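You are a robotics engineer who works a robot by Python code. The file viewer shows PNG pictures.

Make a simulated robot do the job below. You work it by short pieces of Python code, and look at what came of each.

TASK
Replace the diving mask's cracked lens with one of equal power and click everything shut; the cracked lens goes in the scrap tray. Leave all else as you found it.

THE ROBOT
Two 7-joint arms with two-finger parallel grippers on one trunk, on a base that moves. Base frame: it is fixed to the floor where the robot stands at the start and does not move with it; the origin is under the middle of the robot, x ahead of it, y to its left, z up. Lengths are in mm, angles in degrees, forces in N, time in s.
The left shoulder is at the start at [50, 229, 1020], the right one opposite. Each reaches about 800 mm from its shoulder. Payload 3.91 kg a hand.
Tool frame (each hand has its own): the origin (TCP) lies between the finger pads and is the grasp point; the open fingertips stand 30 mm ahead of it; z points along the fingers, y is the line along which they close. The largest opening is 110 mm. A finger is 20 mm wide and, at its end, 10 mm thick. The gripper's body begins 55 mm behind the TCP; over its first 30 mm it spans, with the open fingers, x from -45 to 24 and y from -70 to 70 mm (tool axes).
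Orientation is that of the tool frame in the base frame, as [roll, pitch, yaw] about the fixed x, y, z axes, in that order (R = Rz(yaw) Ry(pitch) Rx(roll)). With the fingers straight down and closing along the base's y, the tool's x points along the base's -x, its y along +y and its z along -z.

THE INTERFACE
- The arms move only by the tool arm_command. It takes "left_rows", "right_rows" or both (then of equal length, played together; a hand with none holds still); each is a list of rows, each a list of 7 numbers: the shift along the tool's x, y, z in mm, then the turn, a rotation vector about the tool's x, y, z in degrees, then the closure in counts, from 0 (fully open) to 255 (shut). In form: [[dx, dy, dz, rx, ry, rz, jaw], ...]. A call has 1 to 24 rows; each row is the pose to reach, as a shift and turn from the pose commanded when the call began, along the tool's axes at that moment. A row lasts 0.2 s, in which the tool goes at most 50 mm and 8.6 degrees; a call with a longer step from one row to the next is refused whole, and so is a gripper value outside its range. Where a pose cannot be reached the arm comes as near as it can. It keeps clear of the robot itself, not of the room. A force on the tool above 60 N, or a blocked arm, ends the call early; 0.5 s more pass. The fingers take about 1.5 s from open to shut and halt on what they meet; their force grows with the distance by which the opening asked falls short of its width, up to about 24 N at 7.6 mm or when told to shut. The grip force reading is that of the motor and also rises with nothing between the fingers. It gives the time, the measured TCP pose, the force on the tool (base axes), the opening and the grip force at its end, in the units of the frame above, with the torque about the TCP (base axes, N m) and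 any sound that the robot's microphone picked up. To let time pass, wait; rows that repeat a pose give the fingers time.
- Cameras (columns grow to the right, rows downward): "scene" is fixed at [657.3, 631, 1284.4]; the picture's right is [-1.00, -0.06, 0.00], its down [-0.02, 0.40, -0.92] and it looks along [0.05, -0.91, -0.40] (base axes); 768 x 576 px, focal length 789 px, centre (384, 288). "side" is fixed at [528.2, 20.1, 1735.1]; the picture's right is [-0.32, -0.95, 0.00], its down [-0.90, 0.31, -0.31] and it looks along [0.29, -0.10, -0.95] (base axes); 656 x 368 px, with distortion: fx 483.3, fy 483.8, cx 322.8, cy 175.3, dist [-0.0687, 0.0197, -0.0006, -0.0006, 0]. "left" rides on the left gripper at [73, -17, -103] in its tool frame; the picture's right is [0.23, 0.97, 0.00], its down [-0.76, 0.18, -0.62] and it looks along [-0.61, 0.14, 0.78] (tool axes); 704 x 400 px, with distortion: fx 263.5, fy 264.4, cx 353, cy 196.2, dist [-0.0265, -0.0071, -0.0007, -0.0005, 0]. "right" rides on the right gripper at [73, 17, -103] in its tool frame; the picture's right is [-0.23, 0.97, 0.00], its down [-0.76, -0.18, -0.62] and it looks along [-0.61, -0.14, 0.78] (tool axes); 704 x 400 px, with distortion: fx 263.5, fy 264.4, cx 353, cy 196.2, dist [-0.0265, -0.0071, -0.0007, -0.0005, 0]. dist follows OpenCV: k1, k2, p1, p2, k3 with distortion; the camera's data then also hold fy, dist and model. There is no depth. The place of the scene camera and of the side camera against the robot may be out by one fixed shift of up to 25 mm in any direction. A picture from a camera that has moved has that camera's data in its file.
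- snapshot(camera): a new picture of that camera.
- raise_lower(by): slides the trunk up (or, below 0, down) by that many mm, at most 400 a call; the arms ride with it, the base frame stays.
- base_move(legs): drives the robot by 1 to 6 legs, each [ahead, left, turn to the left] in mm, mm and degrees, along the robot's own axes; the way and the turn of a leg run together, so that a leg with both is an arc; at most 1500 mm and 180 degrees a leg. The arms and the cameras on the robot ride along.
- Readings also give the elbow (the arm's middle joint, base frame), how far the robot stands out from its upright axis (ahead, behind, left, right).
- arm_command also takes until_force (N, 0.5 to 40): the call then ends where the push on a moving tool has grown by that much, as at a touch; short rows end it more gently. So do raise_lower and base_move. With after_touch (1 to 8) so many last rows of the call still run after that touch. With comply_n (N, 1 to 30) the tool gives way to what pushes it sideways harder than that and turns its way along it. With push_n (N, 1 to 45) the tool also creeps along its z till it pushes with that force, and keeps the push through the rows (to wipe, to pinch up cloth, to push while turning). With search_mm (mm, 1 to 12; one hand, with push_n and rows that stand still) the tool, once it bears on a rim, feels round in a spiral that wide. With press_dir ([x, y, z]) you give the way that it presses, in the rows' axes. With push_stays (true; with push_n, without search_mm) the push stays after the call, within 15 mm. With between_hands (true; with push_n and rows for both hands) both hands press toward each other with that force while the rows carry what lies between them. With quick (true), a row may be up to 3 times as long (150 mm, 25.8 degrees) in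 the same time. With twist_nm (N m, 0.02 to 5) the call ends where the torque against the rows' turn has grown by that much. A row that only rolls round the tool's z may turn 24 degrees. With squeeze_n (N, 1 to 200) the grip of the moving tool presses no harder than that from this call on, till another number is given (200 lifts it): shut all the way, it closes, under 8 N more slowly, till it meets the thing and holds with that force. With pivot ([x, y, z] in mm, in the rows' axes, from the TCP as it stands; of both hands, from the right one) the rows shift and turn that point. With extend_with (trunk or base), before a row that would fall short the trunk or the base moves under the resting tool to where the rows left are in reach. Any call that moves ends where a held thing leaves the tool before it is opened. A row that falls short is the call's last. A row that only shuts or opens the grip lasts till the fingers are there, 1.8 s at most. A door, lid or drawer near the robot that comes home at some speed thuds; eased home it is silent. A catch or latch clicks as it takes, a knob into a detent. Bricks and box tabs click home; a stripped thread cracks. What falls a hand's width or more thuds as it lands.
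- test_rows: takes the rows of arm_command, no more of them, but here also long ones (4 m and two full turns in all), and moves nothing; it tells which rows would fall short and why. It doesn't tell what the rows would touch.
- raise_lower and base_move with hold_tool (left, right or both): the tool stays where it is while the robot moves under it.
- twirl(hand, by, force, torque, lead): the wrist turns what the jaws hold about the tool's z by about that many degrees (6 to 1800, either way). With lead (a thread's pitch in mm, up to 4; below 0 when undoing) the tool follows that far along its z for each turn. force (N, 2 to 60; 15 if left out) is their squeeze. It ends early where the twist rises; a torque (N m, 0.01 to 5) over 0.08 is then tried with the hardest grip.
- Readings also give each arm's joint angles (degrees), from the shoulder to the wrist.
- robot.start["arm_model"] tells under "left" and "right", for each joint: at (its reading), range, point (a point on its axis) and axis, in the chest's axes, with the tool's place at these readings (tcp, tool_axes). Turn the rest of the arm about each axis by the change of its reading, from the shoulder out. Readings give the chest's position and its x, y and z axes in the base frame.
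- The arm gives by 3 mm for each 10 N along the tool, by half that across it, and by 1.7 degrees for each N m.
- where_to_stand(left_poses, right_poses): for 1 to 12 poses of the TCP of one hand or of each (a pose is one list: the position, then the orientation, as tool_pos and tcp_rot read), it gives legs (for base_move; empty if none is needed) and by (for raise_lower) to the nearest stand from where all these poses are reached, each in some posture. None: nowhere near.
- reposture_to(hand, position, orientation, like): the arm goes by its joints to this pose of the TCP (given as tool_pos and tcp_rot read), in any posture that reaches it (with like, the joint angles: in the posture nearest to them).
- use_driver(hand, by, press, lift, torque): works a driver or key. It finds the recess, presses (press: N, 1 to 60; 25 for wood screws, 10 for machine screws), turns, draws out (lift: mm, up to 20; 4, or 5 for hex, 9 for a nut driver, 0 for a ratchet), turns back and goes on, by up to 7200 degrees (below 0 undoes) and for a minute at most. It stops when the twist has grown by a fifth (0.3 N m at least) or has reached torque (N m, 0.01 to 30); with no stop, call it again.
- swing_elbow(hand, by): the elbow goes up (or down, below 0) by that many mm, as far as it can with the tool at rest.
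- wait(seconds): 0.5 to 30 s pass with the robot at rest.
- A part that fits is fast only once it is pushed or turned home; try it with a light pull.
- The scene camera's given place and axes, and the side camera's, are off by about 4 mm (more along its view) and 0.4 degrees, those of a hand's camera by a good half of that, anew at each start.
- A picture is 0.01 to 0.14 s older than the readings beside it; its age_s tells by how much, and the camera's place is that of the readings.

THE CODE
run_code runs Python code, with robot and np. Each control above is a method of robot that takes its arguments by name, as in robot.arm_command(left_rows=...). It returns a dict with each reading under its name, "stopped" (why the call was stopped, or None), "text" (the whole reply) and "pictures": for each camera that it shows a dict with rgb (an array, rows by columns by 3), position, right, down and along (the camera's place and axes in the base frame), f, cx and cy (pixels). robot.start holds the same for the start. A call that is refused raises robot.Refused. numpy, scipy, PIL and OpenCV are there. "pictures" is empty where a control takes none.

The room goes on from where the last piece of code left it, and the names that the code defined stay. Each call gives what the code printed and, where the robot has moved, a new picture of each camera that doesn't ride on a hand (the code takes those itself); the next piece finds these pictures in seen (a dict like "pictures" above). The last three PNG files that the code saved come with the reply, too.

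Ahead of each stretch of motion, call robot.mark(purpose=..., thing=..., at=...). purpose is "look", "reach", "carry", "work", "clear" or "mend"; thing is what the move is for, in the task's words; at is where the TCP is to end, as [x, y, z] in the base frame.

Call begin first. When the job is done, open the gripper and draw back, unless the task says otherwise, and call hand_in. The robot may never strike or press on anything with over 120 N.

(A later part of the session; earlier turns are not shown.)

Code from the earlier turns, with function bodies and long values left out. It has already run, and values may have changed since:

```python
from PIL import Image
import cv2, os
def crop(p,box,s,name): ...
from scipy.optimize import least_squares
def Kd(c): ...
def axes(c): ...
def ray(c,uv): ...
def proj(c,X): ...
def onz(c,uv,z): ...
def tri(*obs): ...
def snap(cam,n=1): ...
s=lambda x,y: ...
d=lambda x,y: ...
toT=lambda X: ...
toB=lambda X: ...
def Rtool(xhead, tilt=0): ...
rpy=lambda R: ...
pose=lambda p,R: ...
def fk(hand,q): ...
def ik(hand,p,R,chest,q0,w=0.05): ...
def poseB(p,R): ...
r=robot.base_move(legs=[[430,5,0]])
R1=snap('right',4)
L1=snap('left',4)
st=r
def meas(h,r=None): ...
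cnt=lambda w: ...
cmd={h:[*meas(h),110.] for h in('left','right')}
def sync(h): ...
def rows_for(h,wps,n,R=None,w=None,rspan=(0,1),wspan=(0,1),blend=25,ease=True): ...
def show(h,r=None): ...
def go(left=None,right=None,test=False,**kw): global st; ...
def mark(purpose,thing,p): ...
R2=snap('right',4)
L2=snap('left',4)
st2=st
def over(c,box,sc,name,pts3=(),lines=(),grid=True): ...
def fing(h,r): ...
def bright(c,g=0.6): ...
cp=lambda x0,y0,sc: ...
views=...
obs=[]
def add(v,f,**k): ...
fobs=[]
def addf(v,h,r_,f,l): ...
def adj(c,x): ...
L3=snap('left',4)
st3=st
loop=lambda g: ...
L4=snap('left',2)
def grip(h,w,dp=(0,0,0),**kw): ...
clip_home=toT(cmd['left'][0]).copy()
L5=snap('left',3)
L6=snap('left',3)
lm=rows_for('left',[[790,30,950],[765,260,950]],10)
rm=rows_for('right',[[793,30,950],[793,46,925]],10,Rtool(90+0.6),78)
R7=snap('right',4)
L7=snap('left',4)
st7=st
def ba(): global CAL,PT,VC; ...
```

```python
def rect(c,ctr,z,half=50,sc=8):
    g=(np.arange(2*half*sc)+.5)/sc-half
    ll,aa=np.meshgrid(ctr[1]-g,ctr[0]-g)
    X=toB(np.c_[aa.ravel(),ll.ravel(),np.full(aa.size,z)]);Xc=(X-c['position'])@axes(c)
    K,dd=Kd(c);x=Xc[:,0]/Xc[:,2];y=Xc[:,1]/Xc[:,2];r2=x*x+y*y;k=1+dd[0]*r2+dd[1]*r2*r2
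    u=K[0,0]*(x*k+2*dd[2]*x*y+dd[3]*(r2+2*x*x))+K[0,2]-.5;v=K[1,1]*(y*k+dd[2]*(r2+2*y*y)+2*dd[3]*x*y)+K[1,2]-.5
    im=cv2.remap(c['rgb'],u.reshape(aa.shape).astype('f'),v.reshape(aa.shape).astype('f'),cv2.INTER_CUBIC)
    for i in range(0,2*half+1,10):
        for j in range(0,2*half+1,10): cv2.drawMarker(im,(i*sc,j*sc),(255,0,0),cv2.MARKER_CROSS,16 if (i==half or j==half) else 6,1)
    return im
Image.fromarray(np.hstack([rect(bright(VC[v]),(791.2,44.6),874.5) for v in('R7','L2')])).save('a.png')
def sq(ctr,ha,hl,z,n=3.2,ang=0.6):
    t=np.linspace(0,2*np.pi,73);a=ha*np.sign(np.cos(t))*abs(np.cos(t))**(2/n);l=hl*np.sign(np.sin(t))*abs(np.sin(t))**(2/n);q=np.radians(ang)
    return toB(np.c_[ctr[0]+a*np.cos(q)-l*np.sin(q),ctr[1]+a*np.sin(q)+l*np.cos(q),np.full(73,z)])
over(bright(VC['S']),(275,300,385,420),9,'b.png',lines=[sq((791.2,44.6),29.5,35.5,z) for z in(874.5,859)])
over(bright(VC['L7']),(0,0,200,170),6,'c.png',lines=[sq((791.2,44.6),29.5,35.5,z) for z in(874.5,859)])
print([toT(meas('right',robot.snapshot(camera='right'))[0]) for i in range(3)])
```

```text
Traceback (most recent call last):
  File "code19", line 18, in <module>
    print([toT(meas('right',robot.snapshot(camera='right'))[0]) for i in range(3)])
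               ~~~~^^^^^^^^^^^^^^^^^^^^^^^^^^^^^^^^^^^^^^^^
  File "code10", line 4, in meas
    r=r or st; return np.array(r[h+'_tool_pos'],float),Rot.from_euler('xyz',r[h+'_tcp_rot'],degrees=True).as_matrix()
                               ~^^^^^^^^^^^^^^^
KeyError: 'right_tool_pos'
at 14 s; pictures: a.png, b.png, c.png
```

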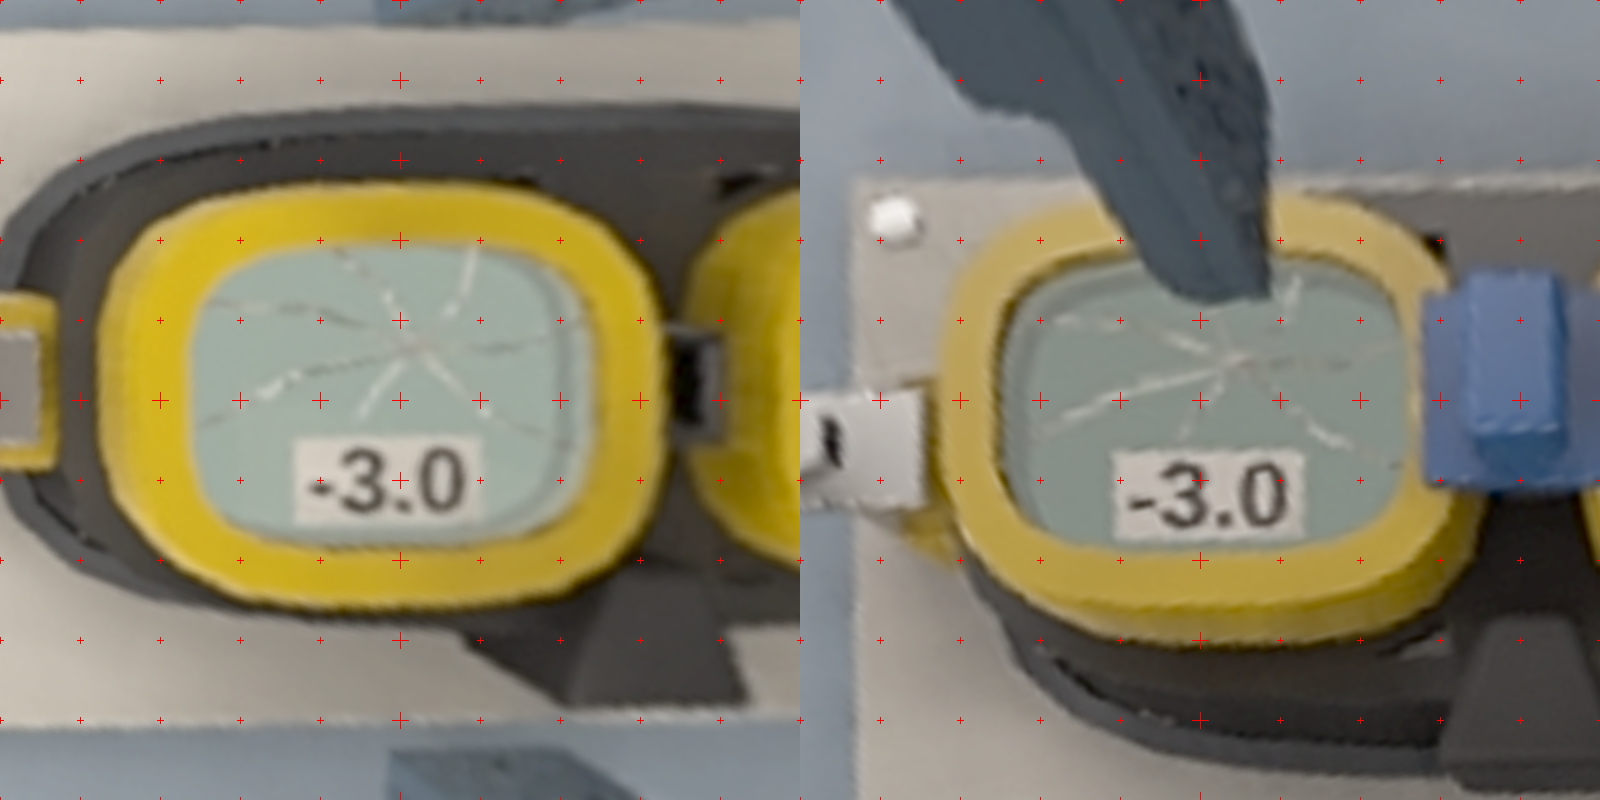

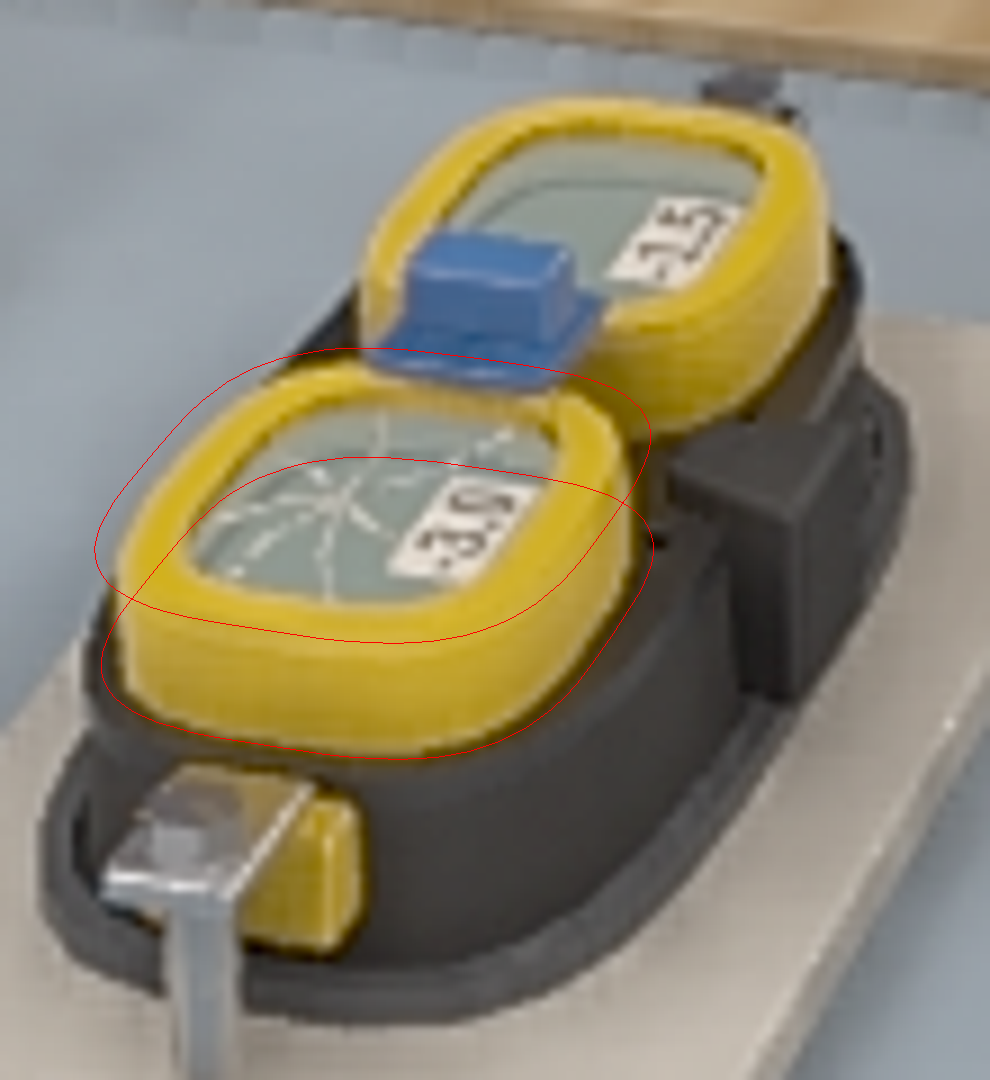

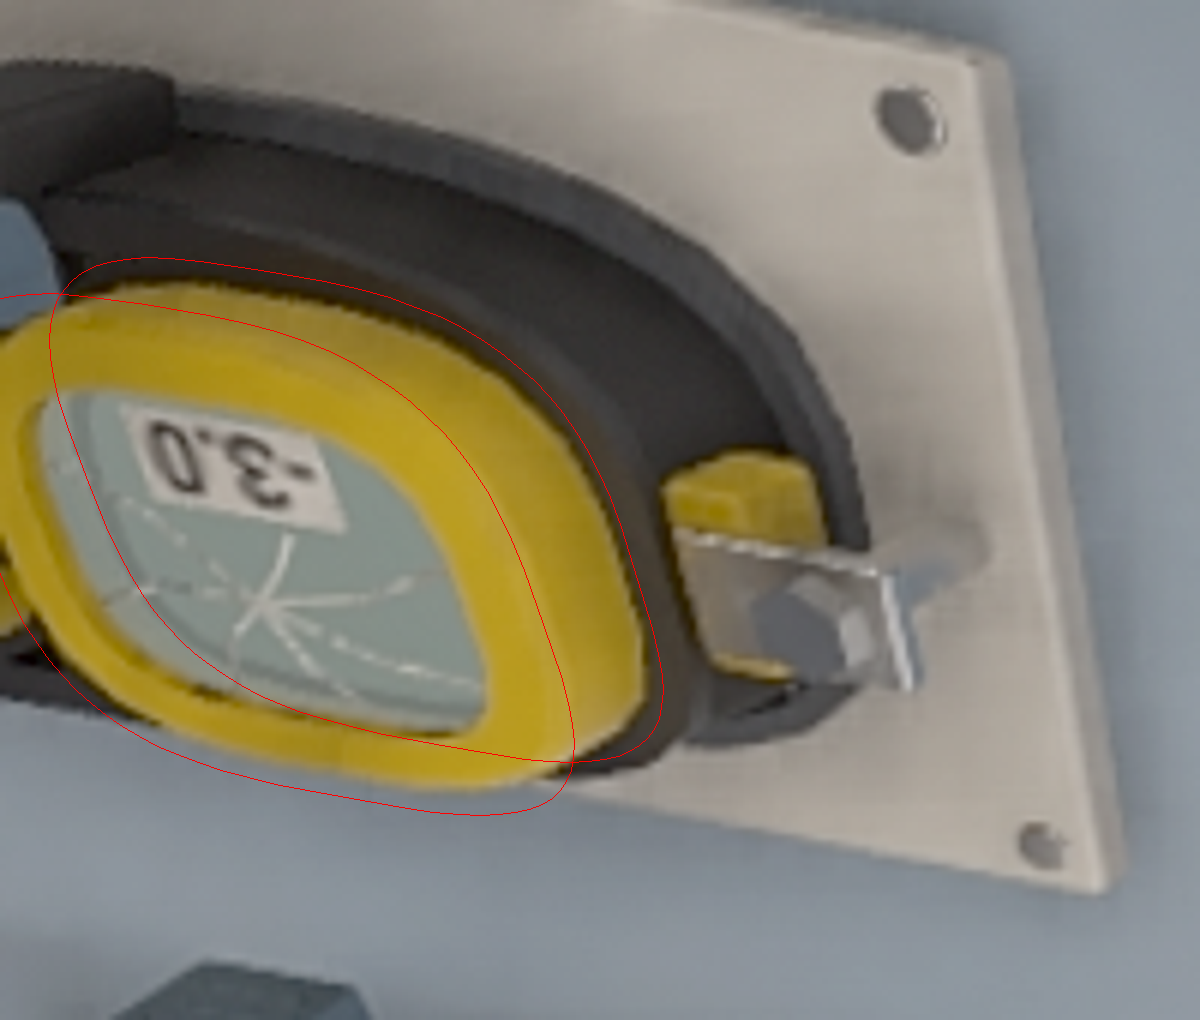

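```python
cmd['right'][0]=toB([794.3,46.6,923.5])
rim_home=np.array([791.8,44.9,893.5])
go(right=rows_for('right',[[791.8,44.9,910],rim_home],5,Rtool(90.8),63))
R8a=snap('right',2)
grip('right',0)
strim=st;R8=snap('right',3);L8=snap('left',3)
over(bright(R8),(240,90,480,270),6,'a.png');over(bright(L8),(0,0,200,170),6,'b.png')
```

```text
right T [789.92  44.88 895.3 ] cmd [791.8  44.9 893.5] rot [-179.9, 0.1, 77.8] F [ 0.16 -0.27 -0.6 ] M [-0.01  0.01 -0.02] w 63.0 gf 0.1 elb [ 777.29 -252.95 1075.7 ]
stopped: None | ['clock: 15.5', "right joints allow a turn about the tool's z of: [190.0, -170.0]"]
right T [792.02  44.65 895.5 ] cmd [791.8  44.9 893.5] rot [179.9, -0.1, 77.9] F [ 2.21  1.53 -0.3 ] M [-0.01  0.01  0.08] w 53.3 gf 23.8 elb [ 777.29 -252.95 1075.7 ]
stopped: None | ['clock: 16.5', "right joints allow a turn about the tool's z of: [190.0, -170.0]"]
at 17 s; pictures: scene, side, a.png, b.png
```

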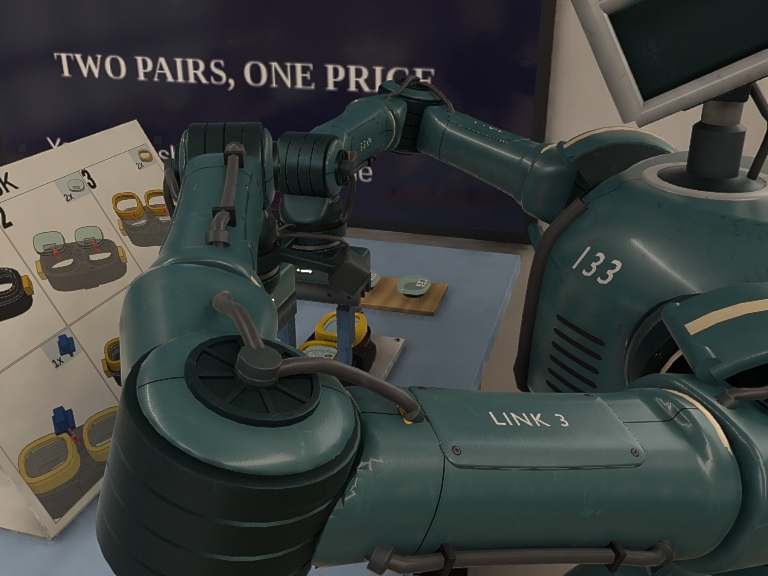

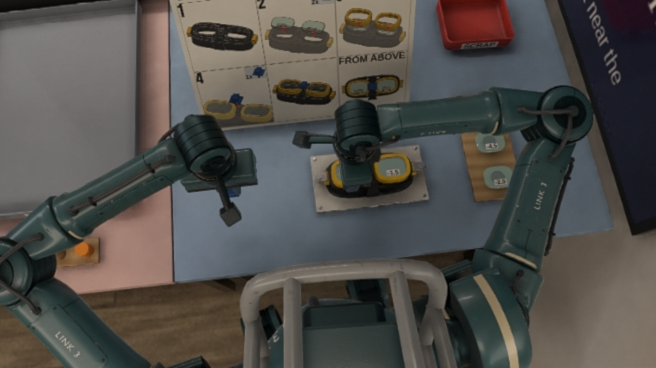

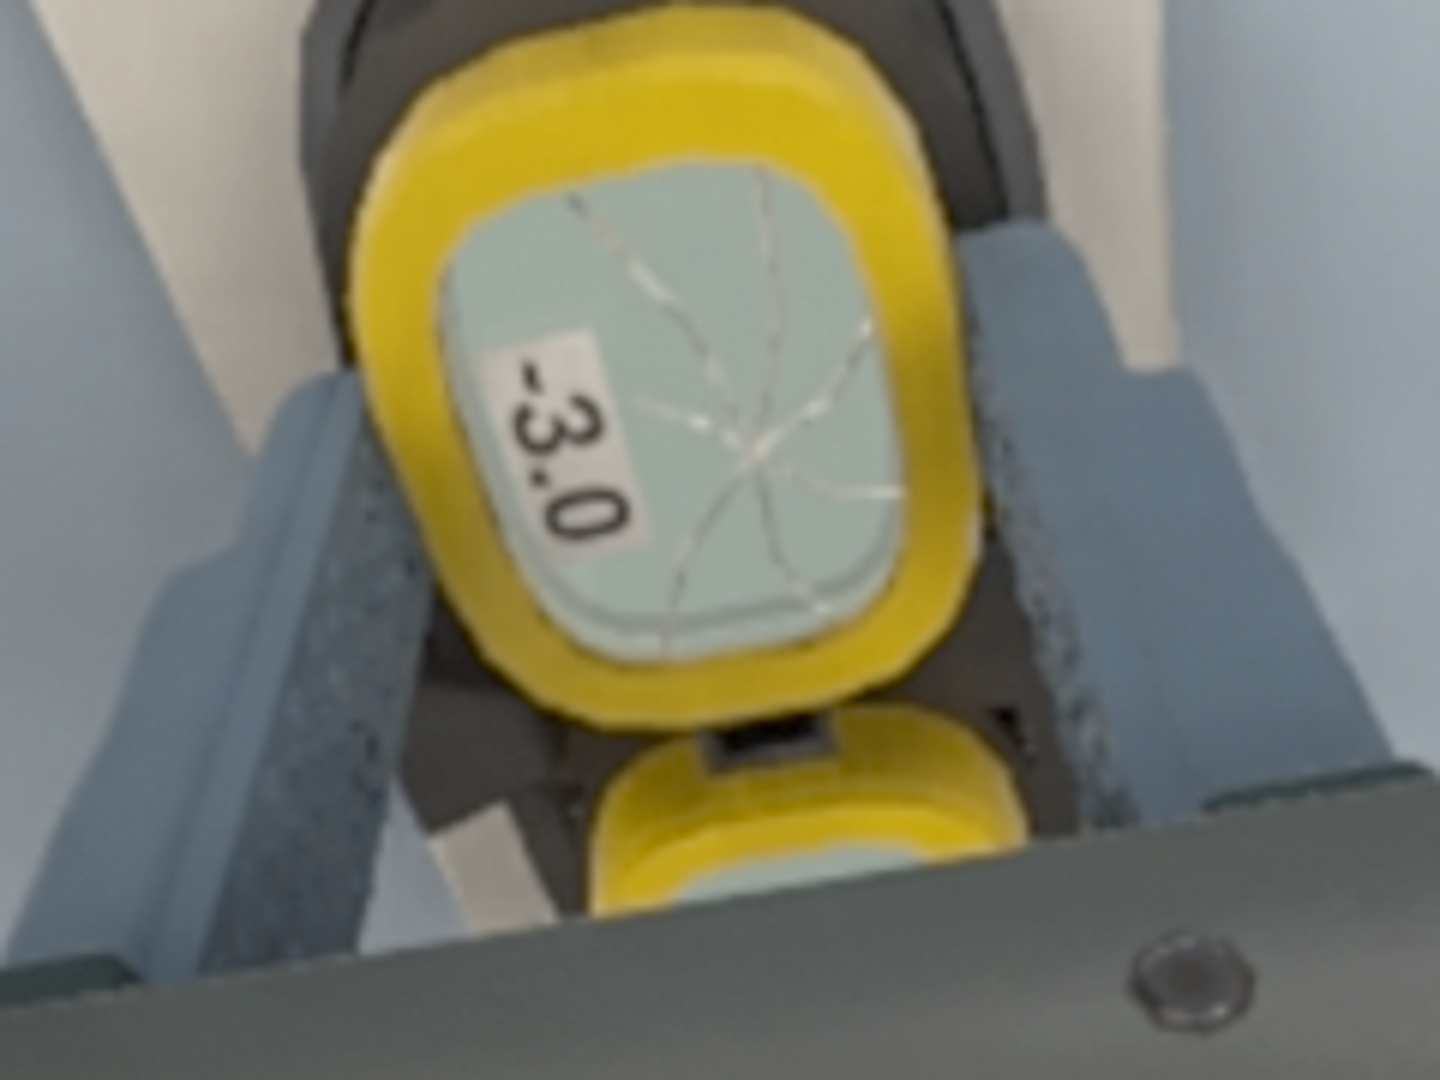

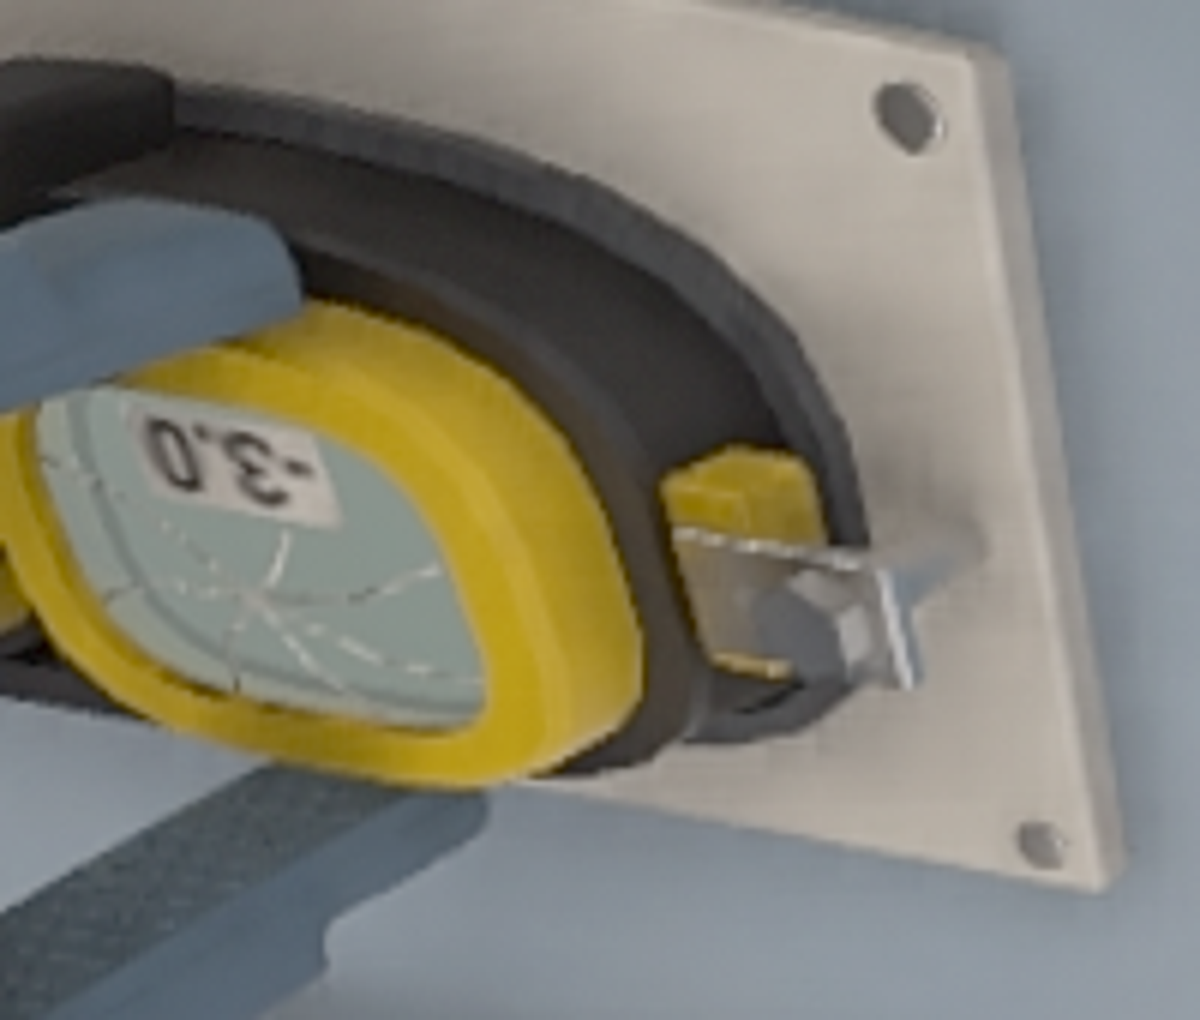

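```python
mark('work',"yellow rim of the cracked lens",rim_home+[0,0,30])
go(right=rows_for('right',[rim_home+[0.3,0.2,30]],7),until_force=38)
st9=st;R9=snap('right',3);L9=snap('left',3)
over(bright(R9),(240,60,480,270),5,'a.png');over(bright(L9),(0,0,200,170),6,'b.png')
```

```text
right T [790.89  46.03 925.5 ] cmd [792.1  45.1 923.5] rot [-180.0, 0.0, 77.9] F [-0.3  -0.48  0.3 ] M [-0.01 -0.    0.03] w 53.3 gf 23.8 elb [ 774.26 -254.06 1090.5 ]
stopped: None | ['clock: 18.4', "right joints allow a turn about the tool's z of: [200.0, -170.0]", 'heard: pop']
at 18 s; pictures: scene, side, a.png, b.png
```

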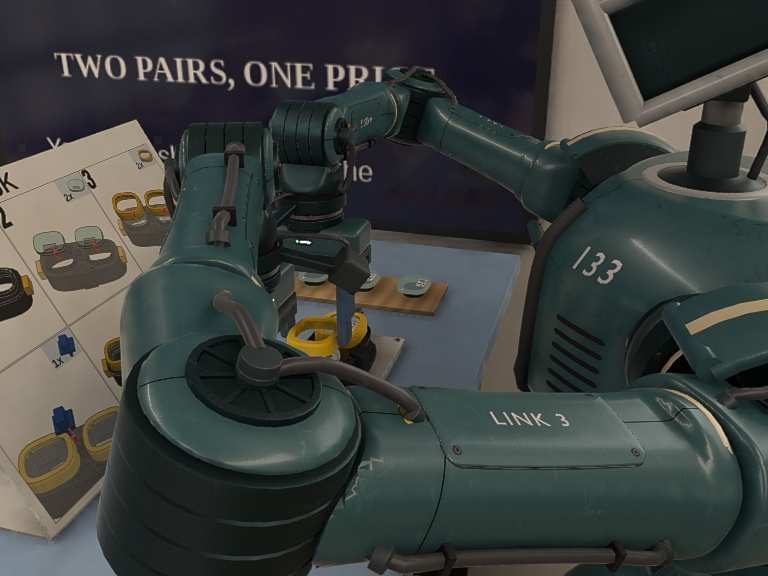

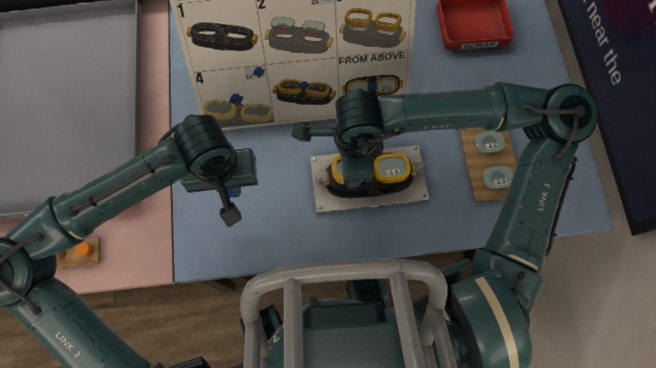

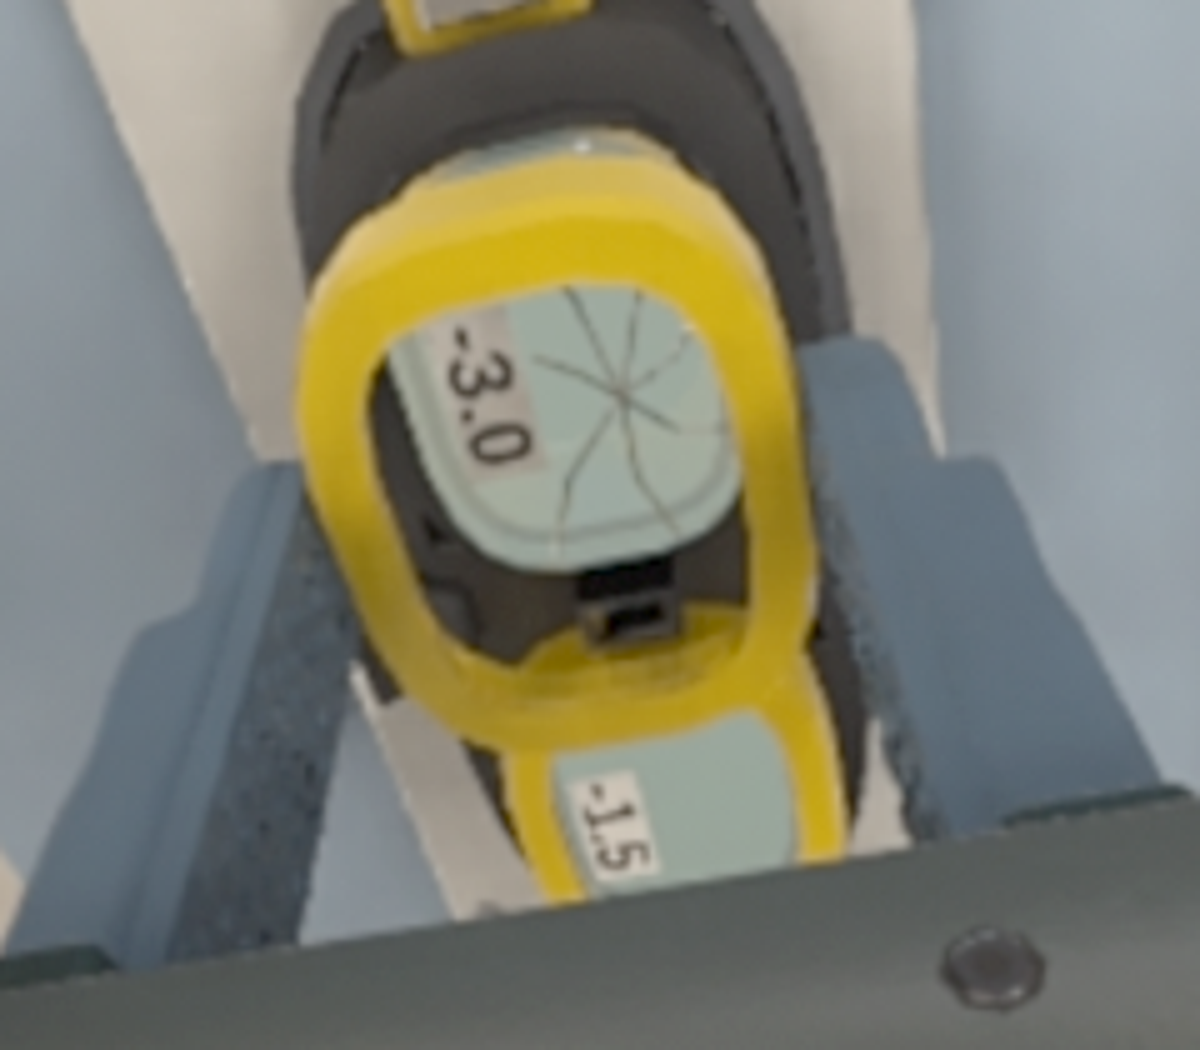

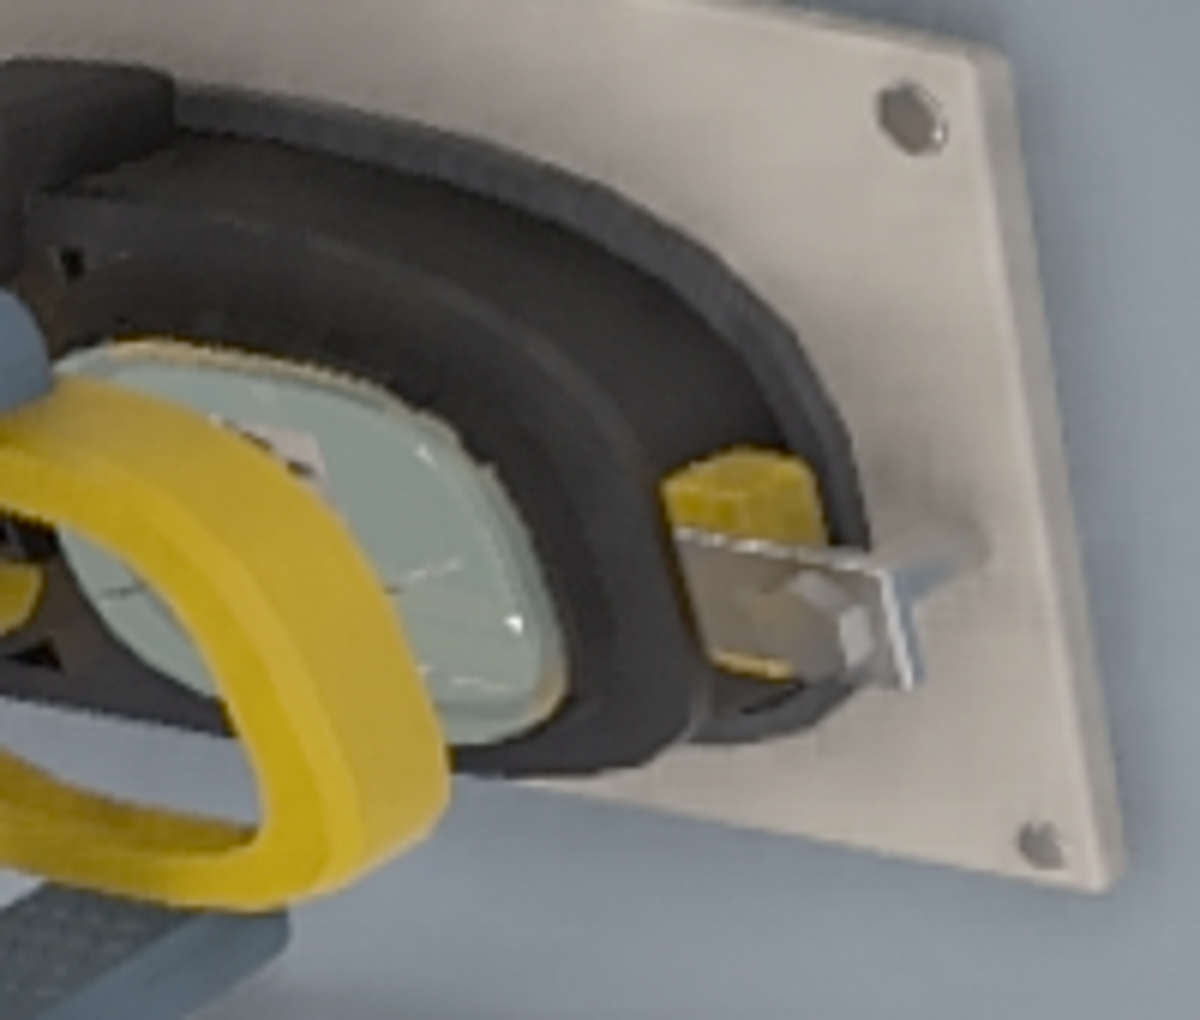

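```python
print([toT(onz(VC['R1'],uv,827)) for uv in [(552/2,244/2),(503/2,5/2)]])
mark('carry',"yellow rim of the cracked lens",[830,-151,853])
go(right=rows_for('right',[[830,-151,932],[830,-151,863]],11))
go(right=rows_for('right',[[830,-151,847]],6,ease=False),until_force=2.5)
R10=snap('right',3)
crop(R10,(0,0,704,400),2,'a.png');L10=snap('left',4);over(bright(L10,.45),(0,0,200,170),6,'b.png')
S10=snap('scene',4);over(bright(S10,.45),(275,290,385,380),9,'c.png')
```

```text
[array([ 848.1 , -103.75,  827.  ]), array([ 737.05, -106.38,  827.  ])]
right T [ 827.93 -148.41  864.7 ] cmd [ 830. -151.  863.] rot [-180.0, 0.0, 77.9] F [-0.28 -0.58 -0.5 ] M [ 0.04  0.01 -0.01] w 53.3 gf 23.9 elb [ 649.2  -390.21 1030.5 ]
stopped: None | ['clock: 21.0', "right joints allow a turn about the tool's z of: [200.0, -130.0]"]
right T [ 830.  -150.3  854.6] cmd [ 830. -151.  847.] rot [-180.0, 0.0, 77.9] F [-0.11  0.49 -0.1 ] M [ 0.   -0.02  0.03] w 53.3 gf 23.4 elb [ 649.01 -386.26 1026.1 ]
stopped: stopped in row 6 (right hand): the force on the tool changed by as much as was asked; the commanded pose now lies on the row's line, as far along as the tool got | ['clock: 22.7', "right joints allow a turn about the tool's z of: [200.0, -130.0]", "stopped in row 6 (right hand): the force on the tool changed by as much as was asked; the commanded pose now lies on the row's line, as far along as the tool got"]
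at 23 s; pictures: scene, side, a.png, b.png, c.png
```

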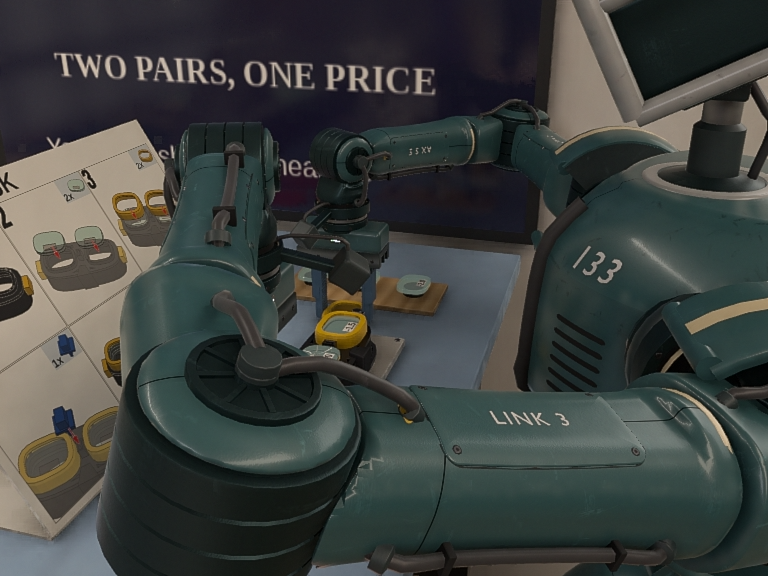

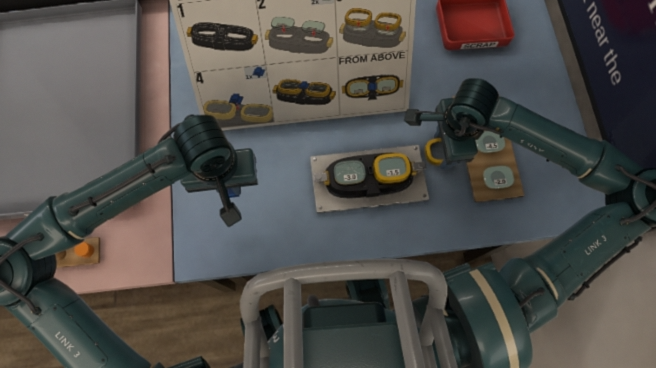

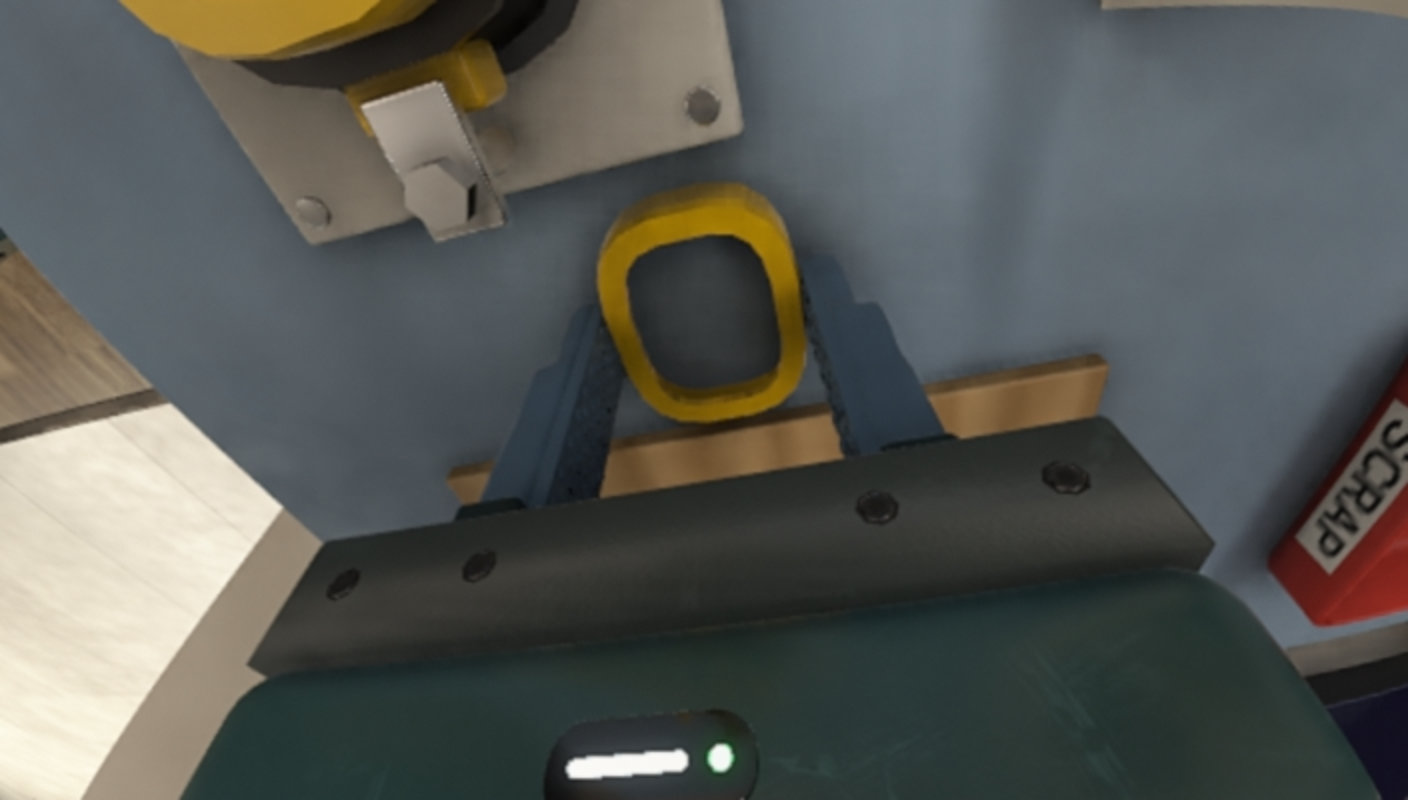

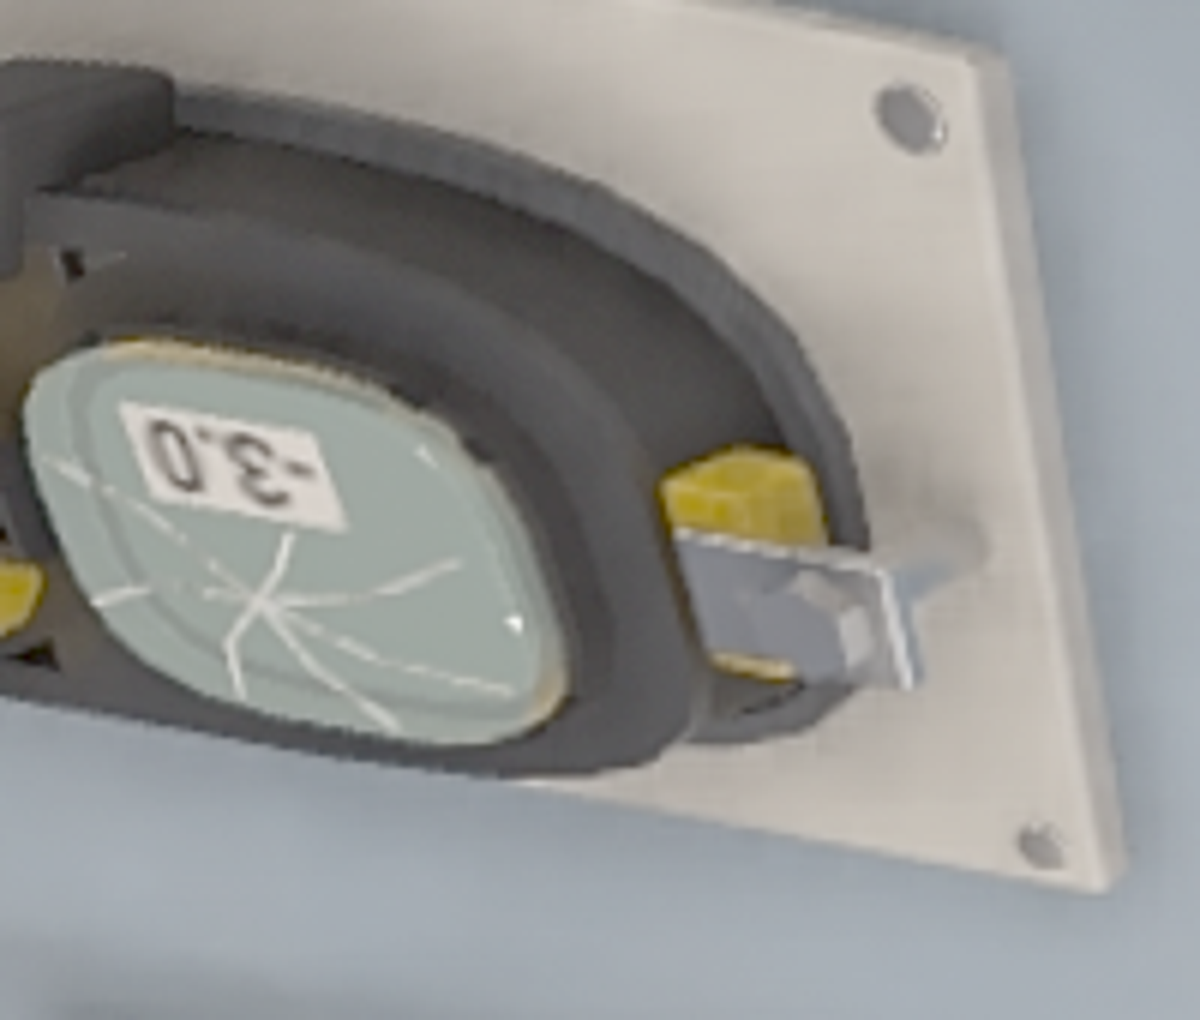

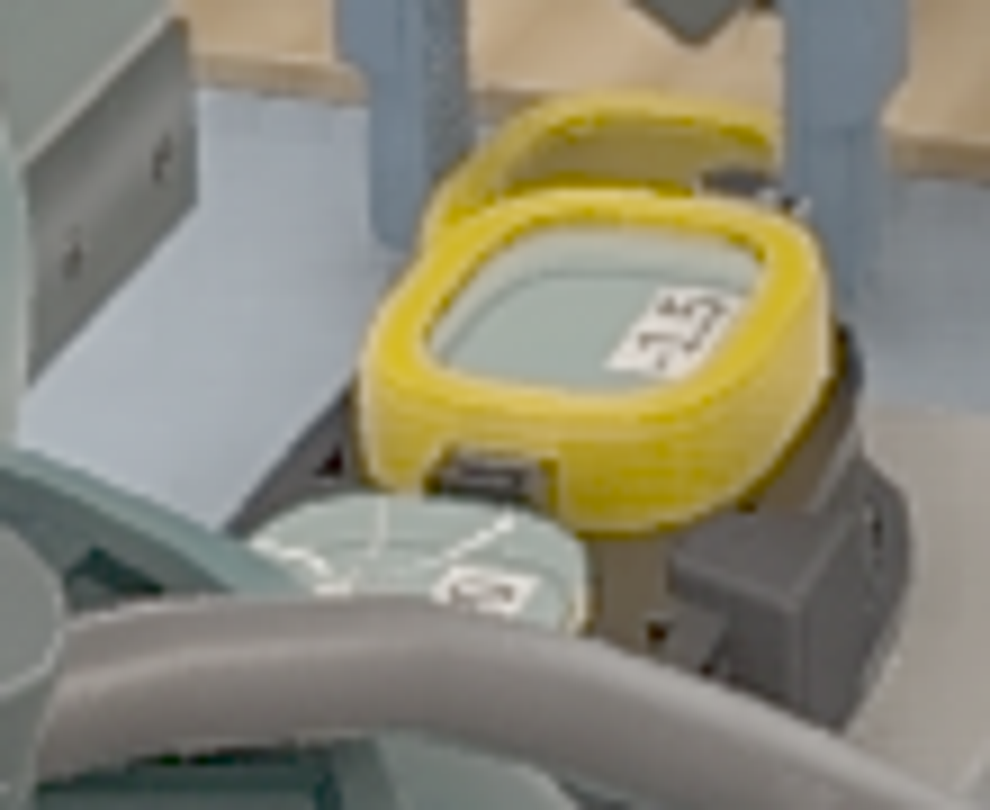

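```python
CAMO={'left':np.array([72.8,-16.6,-103.]),'right':np.array([72.8,16.6,-103.])}
def tcp_of(c,h): return toT(c['position']-meas(h)[1]@CAMO[h])
print(tcp_of(R8a,'right'),tcp_of(R8,'right'),tcp_of(R9,'right'),tcp_of(R10,'right'))
cmd['right'][0]=toB([830,-151,853.2]);rim_tab=np.array([830,-151,853.2])
mark('clear',"yellow rim of the cracked lens",[830,-151,900])
grip('right',63)
R10b=snap('right',3)
mark('reach',"cracked lens",[792,45,896])
go(right=rows_for('right',[[830,-151,925],[792.1,45.1,925],[792.1,45.1,910]],12,None,58,wspan=(.4,.8)))
R11=snap('right',5);L11=snap('left',4);st11=st;print(tcp_of(R11,'right'))
over(bright(R11,.4),(260,80,450,230),8,'a.png');over(bright(L11,.4),(0,20,130,150),8,'b.png')
Image.fromarray(rect(bright(adj(R11,CAL['right']),.4),(791.8,44.9),871,half=45,sc=12)).save('c.png')
```

```text
[791.03  44.52 894.5 ] [791.98  45.76 895.  ] [791.01  44.62 926.4 ] [ 829.01 -149.5   855.1 ]
right T [ 829.89 -149.81  856.  ] cmd [ 830.  -151.   853.2] rot [-180.0, 0.0, 77.9] F [ 0.62 -0.47  0.3 ] M [ 0.01 -0.01 -0.01] w 63.1 gf 0.1 elb [ 647.35 -391.56 1027.5 ]
stopped: None | ['clock: 23.2', "right joints allow a turn about the tool's z of: [200.0, -130.0]"]
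right T [791.02  46.78 910.5 ] cmd [792.1  45.1 910. ] rot [-180.0, -0.1, 77.8] F [ 0.46 -0.2  -0.1 ] M [-0.01 -0.02 -0.01] w 56.9 gf 0.2 elb [ 779.37 -253.5  1069.2 ]
stopped: None | ['clock: 26.0', "right joints allow a turn about the tool's z of: [190.0, -170.0]"]
[791.28  47.99 911.67]
at 26 s; pictures: scene, side, a.png, b.png, c.png
```

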